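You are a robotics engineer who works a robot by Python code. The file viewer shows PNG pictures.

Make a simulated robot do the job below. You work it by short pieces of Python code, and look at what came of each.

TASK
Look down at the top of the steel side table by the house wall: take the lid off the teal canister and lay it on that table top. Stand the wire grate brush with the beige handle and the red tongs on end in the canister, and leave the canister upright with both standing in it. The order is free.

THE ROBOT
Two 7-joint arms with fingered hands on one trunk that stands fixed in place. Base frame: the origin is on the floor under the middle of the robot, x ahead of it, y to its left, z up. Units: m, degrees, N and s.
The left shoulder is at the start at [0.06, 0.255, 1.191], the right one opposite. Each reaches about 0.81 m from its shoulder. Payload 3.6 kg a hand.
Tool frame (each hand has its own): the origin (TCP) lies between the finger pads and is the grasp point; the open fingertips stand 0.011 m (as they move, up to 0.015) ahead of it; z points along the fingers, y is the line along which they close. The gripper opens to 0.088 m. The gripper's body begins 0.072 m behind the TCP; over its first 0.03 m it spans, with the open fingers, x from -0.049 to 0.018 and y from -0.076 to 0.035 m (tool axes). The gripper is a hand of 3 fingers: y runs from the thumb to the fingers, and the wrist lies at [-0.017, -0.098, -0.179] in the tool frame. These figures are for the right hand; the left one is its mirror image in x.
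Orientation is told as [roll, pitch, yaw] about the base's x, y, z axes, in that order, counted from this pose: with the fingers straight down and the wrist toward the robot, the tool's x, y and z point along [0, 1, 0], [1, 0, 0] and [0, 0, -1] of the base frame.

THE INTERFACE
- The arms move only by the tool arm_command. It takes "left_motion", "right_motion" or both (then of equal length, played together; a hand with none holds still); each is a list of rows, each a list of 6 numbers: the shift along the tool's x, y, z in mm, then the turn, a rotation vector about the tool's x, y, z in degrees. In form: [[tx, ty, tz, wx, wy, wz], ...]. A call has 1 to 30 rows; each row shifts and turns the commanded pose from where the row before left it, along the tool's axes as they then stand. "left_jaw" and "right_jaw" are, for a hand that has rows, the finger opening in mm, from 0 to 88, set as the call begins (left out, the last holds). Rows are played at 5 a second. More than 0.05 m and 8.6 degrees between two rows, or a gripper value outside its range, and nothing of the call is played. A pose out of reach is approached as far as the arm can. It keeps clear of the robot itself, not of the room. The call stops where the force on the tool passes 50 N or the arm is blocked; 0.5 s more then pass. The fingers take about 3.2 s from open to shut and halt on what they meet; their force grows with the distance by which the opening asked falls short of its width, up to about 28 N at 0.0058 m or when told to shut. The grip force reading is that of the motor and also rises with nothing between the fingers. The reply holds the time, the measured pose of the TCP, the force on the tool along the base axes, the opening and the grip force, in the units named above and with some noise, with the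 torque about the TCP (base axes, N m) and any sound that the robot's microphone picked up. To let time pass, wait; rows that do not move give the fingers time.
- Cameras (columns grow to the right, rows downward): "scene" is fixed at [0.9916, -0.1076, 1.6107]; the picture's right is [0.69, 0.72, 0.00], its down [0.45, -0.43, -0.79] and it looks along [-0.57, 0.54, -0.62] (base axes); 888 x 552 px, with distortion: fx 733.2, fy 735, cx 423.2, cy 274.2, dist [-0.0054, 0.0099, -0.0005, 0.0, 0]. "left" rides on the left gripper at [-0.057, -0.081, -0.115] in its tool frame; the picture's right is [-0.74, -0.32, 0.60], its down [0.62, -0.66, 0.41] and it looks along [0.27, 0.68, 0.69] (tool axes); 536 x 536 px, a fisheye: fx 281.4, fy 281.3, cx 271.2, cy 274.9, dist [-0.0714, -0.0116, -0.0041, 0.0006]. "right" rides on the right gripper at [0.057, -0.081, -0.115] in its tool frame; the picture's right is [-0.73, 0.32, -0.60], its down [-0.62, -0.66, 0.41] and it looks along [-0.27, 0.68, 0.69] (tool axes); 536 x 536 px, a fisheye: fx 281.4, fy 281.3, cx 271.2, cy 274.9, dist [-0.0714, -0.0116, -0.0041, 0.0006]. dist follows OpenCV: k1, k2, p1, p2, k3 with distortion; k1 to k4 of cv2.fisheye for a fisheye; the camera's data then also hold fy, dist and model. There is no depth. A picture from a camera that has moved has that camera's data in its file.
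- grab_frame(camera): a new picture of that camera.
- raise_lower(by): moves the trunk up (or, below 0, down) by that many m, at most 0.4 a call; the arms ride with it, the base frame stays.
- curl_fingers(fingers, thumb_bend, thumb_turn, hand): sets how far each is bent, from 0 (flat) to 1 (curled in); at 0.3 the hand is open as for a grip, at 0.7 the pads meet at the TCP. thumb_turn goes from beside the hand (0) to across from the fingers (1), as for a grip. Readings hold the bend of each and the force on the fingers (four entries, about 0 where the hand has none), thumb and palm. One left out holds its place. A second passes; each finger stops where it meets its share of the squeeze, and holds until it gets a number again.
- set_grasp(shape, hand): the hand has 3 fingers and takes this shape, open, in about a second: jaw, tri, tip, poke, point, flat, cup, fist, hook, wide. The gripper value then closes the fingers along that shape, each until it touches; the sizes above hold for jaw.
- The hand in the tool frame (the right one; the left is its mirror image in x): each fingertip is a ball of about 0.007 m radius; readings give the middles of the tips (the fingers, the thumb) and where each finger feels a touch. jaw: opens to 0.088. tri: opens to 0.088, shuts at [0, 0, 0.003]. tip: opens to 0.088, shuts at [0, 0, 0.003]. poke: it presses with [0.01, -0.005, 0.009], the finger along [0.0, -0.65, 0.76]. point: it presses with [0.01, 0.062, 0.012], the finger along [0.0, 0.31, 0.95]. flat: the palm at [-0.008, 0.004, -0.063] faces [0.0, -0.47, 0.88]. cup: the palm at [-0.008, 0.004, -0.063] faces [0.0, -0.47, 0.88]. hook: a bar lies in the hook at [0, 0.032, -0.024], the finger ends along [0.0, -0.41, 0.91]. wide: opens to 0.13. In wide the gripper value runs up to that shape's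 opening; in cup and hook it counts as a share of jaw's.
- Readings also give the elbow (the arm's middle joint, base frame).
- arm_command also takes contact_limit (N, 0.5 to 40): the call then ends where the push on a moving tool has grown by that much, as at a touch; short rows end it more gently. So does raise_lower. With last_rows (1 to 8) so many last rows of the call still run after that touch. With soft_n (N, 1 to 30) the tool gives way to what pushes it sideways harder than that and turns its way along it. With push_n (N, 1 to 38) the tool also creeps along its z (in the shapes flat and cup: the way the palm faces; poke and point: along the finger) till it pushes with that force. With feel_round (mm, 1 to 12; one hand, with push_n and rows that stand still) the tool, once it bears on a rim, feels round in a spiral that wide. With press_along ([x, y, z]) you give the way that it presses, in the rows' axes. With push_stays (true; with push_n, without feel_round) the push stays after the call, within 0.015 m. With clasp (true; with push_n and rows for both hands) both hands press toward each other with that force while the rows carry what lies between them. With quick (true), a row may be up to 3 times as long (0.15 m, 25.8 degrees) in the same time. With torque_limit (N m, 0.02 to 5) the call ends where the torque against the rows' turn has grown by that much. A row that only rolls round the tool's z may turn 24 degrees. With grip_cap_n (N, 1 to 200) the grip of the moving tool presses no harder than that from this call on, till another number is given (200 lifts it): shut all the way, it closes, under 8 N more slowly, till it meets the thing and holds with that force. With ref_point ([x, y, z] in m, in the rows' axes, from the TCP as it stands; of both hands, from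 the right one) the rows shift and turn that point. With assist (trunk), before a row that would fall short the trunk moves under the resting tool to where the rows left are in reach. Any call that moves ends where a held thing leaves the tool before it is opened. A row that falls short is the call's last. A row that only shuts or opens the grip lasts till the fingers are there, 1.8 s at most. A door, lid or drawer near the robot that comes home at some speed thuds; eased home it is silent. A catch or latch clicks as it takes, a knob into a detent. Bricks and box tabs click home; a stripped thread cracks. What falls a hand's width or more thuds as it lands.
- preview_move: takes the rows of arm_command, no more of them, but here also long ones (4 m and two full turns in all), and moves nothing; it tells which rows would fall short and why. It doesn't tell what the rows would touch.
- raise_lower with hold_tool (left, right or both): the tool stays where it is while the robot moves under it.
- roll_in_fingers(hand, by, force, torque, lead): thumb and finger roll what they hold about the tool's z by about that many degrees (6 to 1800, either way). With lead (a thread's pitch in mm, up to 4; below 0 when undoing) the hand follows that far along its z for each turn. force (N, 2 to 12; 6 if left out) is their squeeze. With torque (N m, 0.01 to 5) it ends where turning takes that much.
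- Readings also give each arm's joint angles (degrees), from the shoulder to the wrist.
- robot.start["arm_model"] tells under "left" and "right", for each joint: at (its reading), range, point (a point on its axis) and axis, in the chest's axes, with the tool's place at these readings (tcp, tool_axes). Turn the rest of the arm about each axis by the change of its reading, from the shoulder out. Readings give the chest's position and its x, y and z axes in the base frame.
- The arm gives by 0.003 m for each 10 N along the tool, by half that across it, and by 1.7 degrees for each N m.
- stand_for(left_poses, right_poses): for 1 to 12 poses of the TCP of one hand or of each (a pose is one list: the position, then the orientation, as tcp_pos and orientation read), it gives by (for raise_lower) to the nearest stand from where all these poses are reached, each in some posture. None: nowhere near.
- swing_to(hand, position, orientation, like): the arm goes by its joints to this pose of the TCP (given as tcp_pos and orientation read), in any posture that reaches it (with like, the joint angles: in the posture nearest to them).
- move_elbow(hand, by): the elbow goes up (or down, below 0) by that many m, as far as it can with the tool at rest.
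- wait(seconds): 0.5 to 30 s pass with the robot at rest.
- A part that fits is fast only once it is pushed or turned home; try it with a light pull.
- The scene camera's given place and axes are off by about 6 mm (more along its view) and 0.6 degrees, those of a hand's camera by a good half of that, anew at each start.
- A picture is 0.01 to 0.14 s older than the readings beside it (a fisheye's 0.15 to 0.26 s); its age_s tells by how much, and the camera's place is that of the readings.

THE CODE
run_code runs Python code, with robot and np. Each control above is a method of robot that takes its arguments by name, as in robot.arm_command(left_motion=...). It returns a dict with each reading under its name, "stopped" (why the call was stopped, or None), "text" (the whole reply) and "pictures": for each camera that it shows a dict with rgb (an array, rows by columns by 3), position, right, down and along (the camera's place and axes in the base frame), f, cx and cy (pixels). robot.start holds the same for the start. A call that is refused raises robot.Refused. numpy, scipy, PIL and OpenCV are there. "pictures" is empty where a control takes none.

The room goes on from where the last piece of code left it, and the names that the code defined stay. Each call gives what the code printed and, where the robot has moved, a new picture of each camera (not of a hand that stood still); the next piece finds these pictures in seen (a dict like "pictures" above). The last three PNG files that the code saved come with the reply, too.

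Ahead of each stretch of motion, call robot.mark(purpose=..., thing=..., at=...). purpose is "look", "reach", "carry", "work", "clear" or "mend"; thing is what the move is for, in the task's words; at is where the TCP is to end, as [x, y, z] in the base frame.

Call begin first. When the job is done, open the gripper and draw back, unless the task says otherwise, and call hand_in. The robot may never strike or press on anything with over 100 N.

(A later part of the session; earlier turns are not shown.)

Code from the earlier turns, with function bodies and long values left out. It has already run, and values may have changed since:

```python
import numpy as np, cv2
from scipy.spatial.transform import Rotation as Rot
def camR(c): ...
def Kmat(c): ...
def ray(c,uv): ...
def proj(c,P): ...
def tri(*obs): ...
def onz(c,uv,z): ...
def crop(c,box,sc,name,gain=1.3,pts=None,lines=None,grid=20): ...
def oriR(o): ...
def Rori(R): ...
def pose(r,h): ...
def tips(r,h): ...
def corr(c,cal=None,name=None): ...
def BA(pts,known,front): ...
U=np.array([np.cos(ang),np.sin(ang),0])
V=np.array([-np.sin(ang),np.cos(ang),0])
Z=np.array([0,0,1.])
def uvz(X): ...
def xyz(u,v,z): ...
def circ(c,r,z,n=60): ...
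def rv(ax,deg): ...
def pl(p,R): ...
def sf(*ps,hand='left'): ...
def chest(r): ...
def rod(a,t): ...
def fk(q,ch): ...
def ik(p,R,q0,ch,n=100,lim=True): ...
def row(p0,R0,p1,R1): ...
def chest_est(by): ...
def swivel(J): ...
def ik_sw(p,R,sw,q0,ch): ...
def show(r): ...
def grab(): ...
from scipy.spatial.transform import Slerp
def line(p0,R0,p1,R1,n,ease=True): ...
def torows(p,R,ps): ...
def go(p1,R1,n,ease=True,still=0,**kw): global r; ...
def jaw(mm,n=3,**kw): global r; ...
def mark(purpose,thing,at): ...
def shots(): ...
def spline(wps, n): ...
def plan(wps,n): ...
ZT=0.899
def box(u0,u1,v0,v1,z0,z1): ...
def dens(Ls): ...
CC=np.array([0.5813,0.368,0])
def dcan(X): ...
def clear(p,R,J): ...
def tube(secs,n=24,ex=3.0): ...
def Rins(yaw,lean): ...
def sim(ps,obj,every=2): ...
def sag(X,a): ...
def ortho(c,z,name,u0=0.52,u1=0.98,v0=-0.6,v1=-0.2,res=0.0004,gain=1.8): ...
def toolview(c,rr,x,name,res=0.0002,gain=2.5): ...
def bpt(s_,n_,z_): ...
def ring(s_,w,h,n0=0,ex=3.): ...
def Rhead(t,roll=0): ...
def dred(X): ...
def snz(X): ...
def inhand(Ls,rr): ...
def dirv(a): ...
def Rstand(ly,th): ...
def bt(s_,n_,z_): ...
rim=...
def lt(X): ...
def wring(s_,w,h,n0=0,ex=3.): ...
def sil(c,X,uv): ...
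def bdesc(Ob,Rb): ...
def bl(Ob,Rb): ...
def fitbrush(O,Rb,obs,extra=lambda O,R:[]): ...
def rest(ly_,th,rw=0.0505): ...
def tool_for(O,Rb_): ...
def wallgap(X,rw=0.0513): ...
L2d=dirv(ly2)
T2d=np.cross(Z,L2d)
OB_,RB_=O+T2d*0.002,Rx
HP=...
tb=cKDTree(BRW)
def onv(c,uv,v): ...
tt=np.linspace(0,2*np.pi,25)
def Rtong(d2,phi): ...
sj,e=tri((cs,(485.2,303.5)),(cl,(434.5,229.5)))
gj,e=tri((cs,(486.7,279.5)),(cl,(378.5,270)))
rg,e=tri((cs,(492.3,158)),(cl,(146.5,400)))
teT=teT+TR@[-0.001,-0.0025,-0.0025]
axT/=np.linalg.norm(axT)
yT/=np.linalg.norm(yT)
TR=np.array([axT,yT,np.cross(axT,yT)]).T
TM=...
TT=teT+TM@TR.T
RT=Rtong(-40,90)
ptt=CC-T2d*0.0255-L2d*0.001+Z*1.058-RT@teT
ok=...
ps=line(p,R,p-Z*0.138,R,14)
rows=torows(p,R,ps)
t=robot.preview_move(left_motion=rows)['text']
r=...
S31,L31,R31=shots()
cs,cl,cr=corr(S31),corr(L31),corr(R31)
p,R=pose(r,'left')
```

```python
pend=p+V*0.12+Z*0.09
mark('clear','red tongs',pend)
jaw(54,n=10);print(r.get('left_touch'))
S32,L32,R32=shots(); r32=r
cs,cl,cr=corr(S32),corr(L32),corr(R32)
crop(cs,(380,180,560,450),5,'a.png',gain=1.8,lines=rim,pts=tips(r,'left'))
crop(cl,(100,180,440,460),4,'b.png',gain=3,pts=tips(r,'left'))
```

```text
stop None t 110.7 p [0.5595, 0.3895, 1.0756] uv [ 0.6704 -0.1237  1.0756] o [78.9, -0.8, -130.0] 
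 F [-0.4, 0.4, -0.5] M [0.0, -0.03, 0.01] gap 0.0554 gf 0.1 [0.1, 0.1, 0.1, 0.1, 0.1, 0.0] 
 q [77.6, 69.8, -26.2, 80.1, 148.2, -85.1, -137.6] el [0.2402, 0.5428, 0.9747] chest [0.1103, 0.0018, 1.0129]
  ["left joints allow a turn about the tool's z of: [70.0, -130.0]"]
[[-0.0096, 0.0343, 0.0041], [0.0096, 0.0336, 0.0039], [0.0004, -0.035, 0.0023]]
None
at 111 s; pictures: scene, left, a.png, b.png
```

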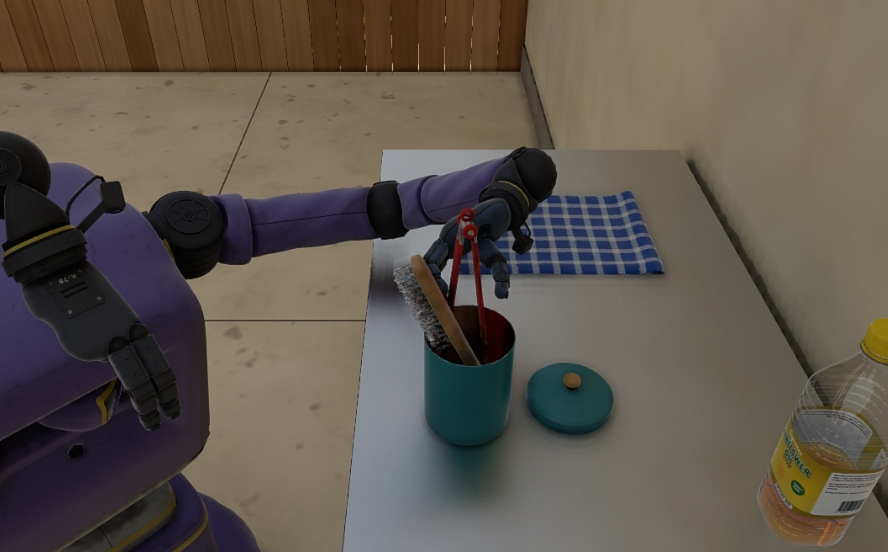

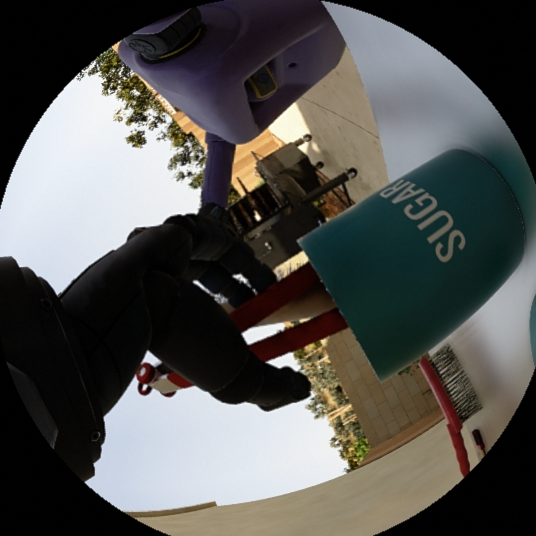

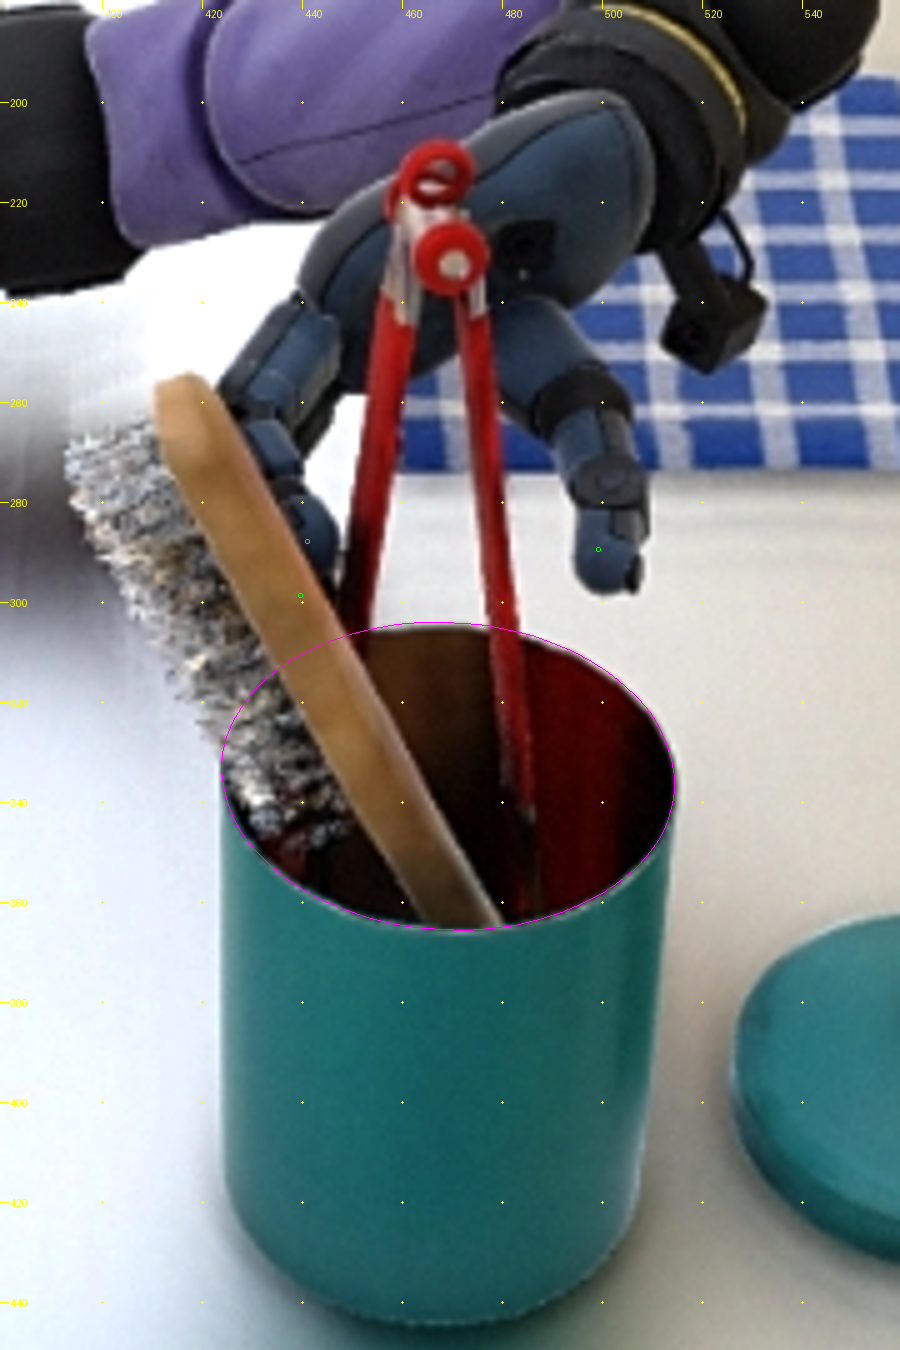

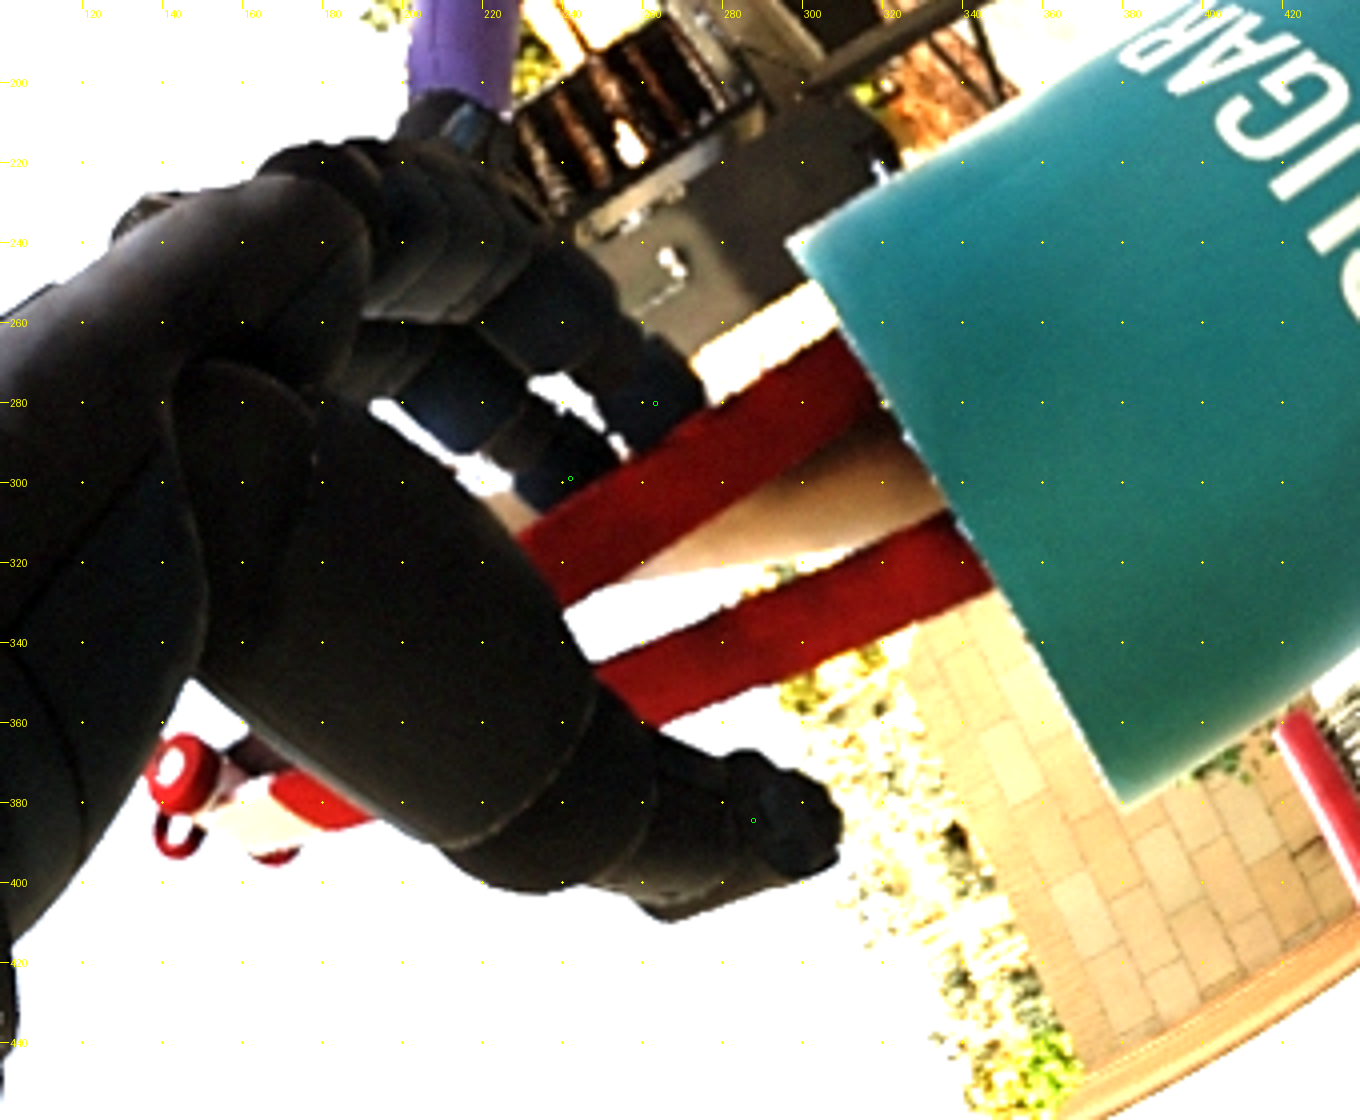

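```python
p,R=pose(r,'left')
pend=p+V*0.12+Z*0.11-U*0.03; Rend=rv(Z,12)@R
ps,rows,ok=plan([(p+R@[0.004,0.003,-0.025],R),(p+V*0.07+Z*0.045-U*0.014,rv(Z,4)@R),(pend,Rend)],13)
sim(ps,HP,2)
if ok:
    mark('clear','red tongs',pend)
    r=robot.arm_command(left_motion=rows,left_jaw=80);show(r)
    S33,L33,R33=shots()
    r=robot.wait(seconds=3);show(r)
    S34,L34,R34=shots()
    d=np.abs(S34['rgb'].astype(float)-S33['rgb']).mean(2)[200:450,380:620];print(d.mean(),(d>25).sum())
    crop(corr(S34),(370,180,630,460),5,'a.png',gain=1.6,lines=rim+[circ(CC,0.053,ZT+.002)])
    crop(corr(R34),(10,50,290,260),4,'b.png',gain=2)
    crop(corr(L34),(280,60,536,420),4,'c.png',gain=1.8)
```

```text
max step 17.688808788436628 1.555820975654118 every row is in reach
[ 0.667 -0.109  1.081] [  76.   72.  -25.   80.  150.  -87. -139.] 0.0 sw -35 elz 0.978 [178.  98. 127.  78.] obj 28 145
[ 0.663 -0.086  1.093] [  75.   76.  -24.   81.  153.  -87. -138.] 0.0 sw -34 elz 0.987 [202. 123. 148. 105.] obj 46 158
[ 0.658 -0.059  1.115] [  73.   82.  -22.   83.  156.  -86. -136.] 0.0 sw -32 elz 1.001 [235. 157. 177. 139.] obj 76 180
[ 0.652 -0.036  1.14 ] [  74.   86.  -20.   84.  159.  -85. -134.] 0.0 sw -32 elz 1.016 [268. 191. 206. 172.] obj 108 204
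[ 0.646 -0.018  1.163] [  75.   89.  -19.   84.  159.  -85. -130.] 0.0 sw -33 elz 1.026 [296. 221. 233. 201.] obj 137 228
[ 0.642 -0.007  1.18 ] [  77.   90.  -17.   84.  157.  -85. -127.] 0.0 sw -37 elz 1.029 [315. 241. 251. 221.] obj 158 245
stop None t 113.9 p [0.4545, 0.4518, 1.1838] uv [ 0.6408 -0.0053  1.1838] o [78.6, -0.9, -118.1] 
 F [-0.5, -0.2, -0.3] M [0.0, 0.01, 0.02] gap 0.0786 gf 0.1 [0.0, 0.1, 0.0, 0.0, 0.1, 0.0] 
 q [71.8, 77.7, 4.8, 84.9, 142.5, -90.9, -112.9] el [0.1973, 0.5584, 0.9952] chest [0.11, 0.0019, 1.0128]
  ["left joints allow a turn about the tool's z of: [80.0, -100.0]"]
stop None t 116.9 p [0.4547, 0.4517, 1.1836] uv [ 0.6409 -0.0055  1.1836] o [78.6, -0.9, -118.1] 
 F [0.0, 0.0, -0.3] M [0.02, -0.03, -0.01] gap 0.0786 gf 0.1 [0.0, 0.0, 0.0, 0.1, 0.0, 0.0] 
 q [71.8, 77.7, 4.7, 84.9, 142.5, -90.9, -112.9] el [0.1973, 0.5584, 0.9952] chest [0.1101, 0.0019, 1.0128]
0.8118666666666666 0
at 117 s; pictures: scene, left, a.png, b.png, c.png
```

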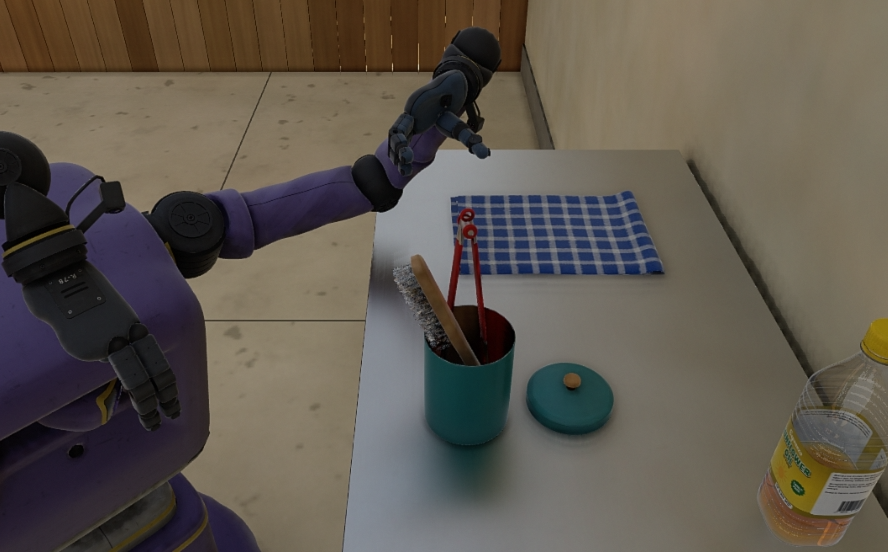

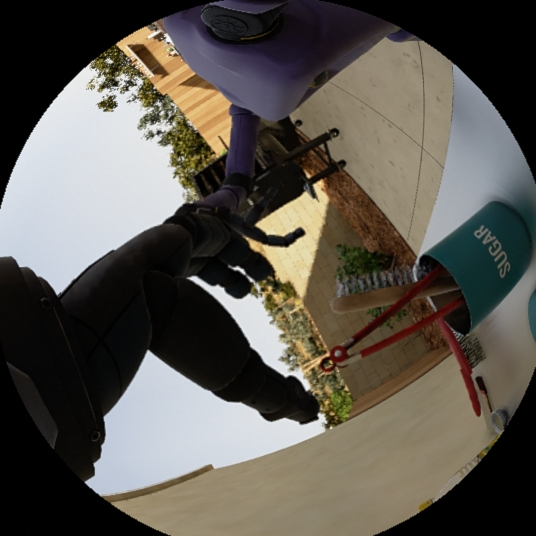

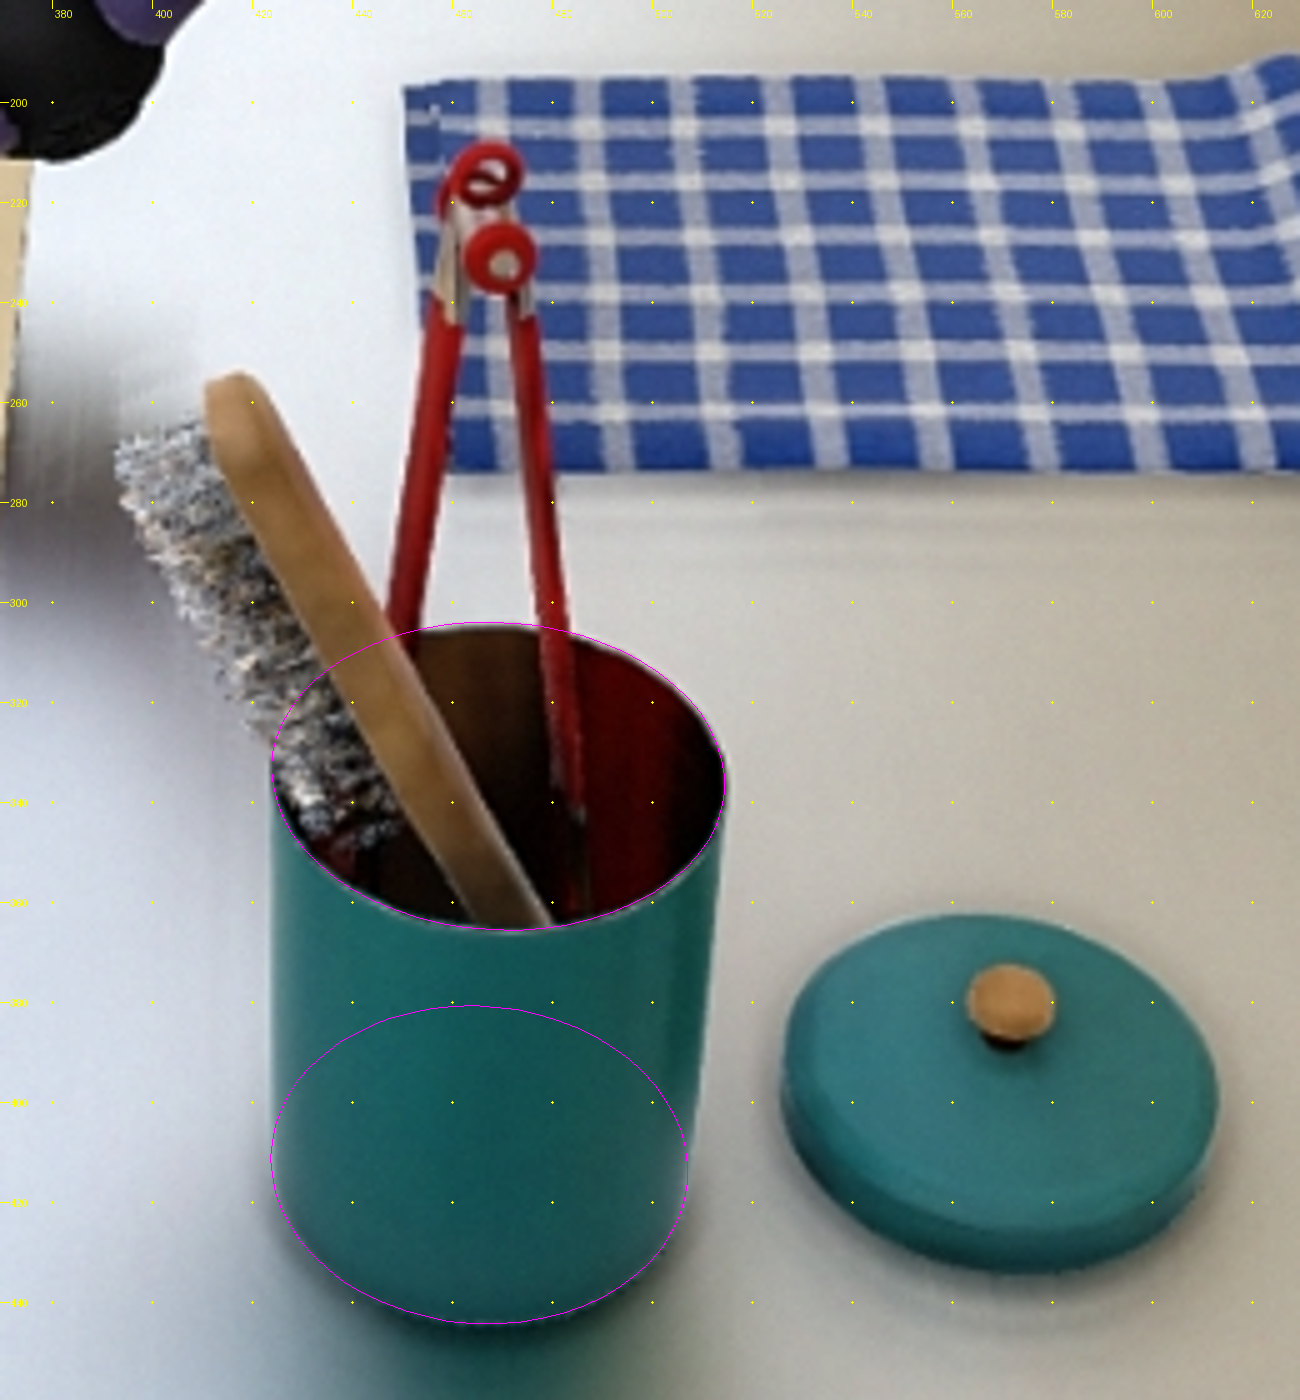

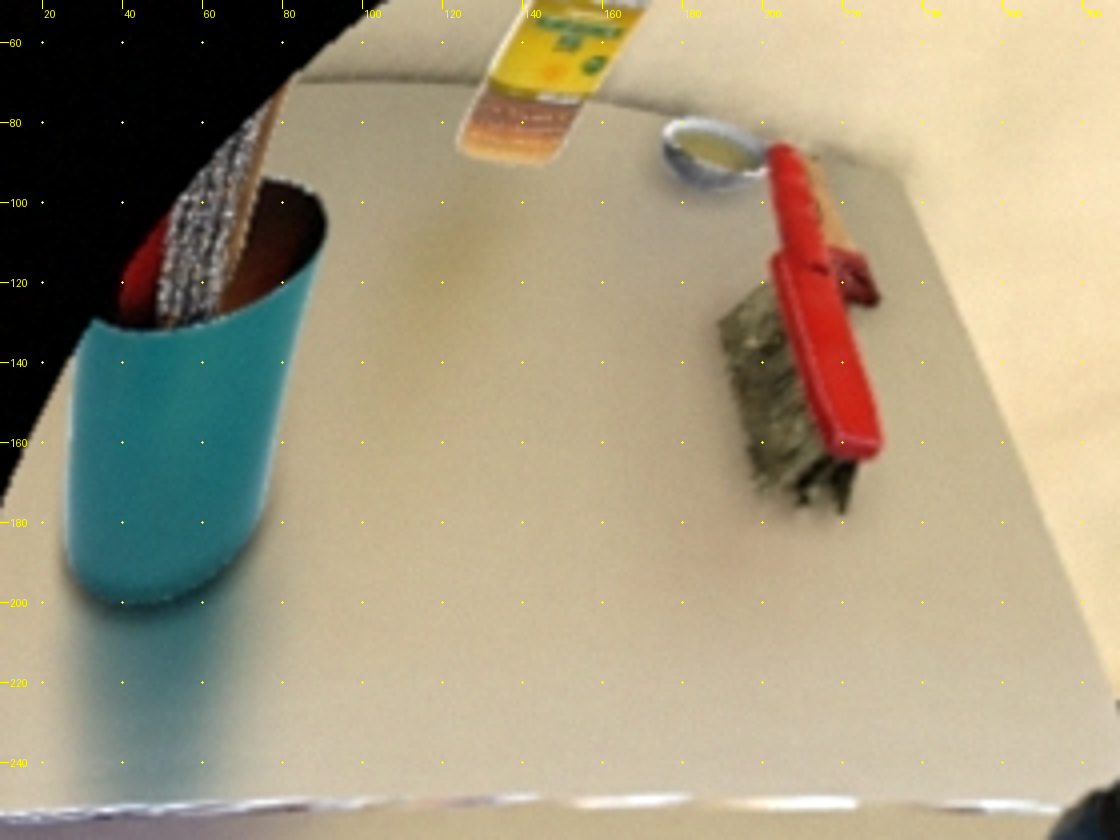

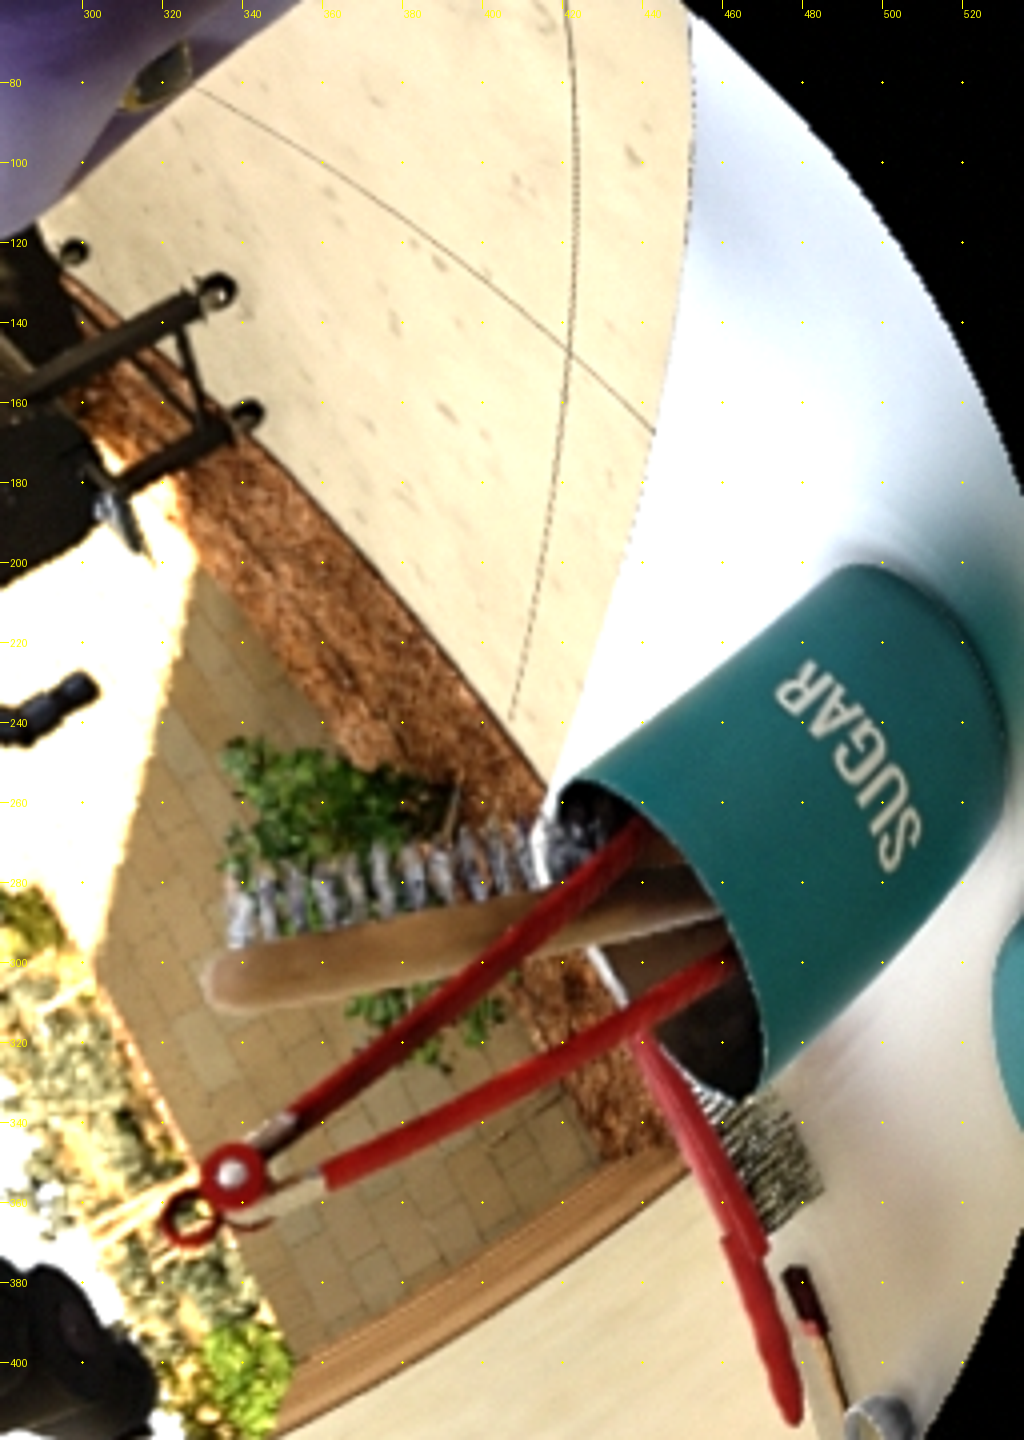

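Request:
hand_in()

```text
Handed in.
```

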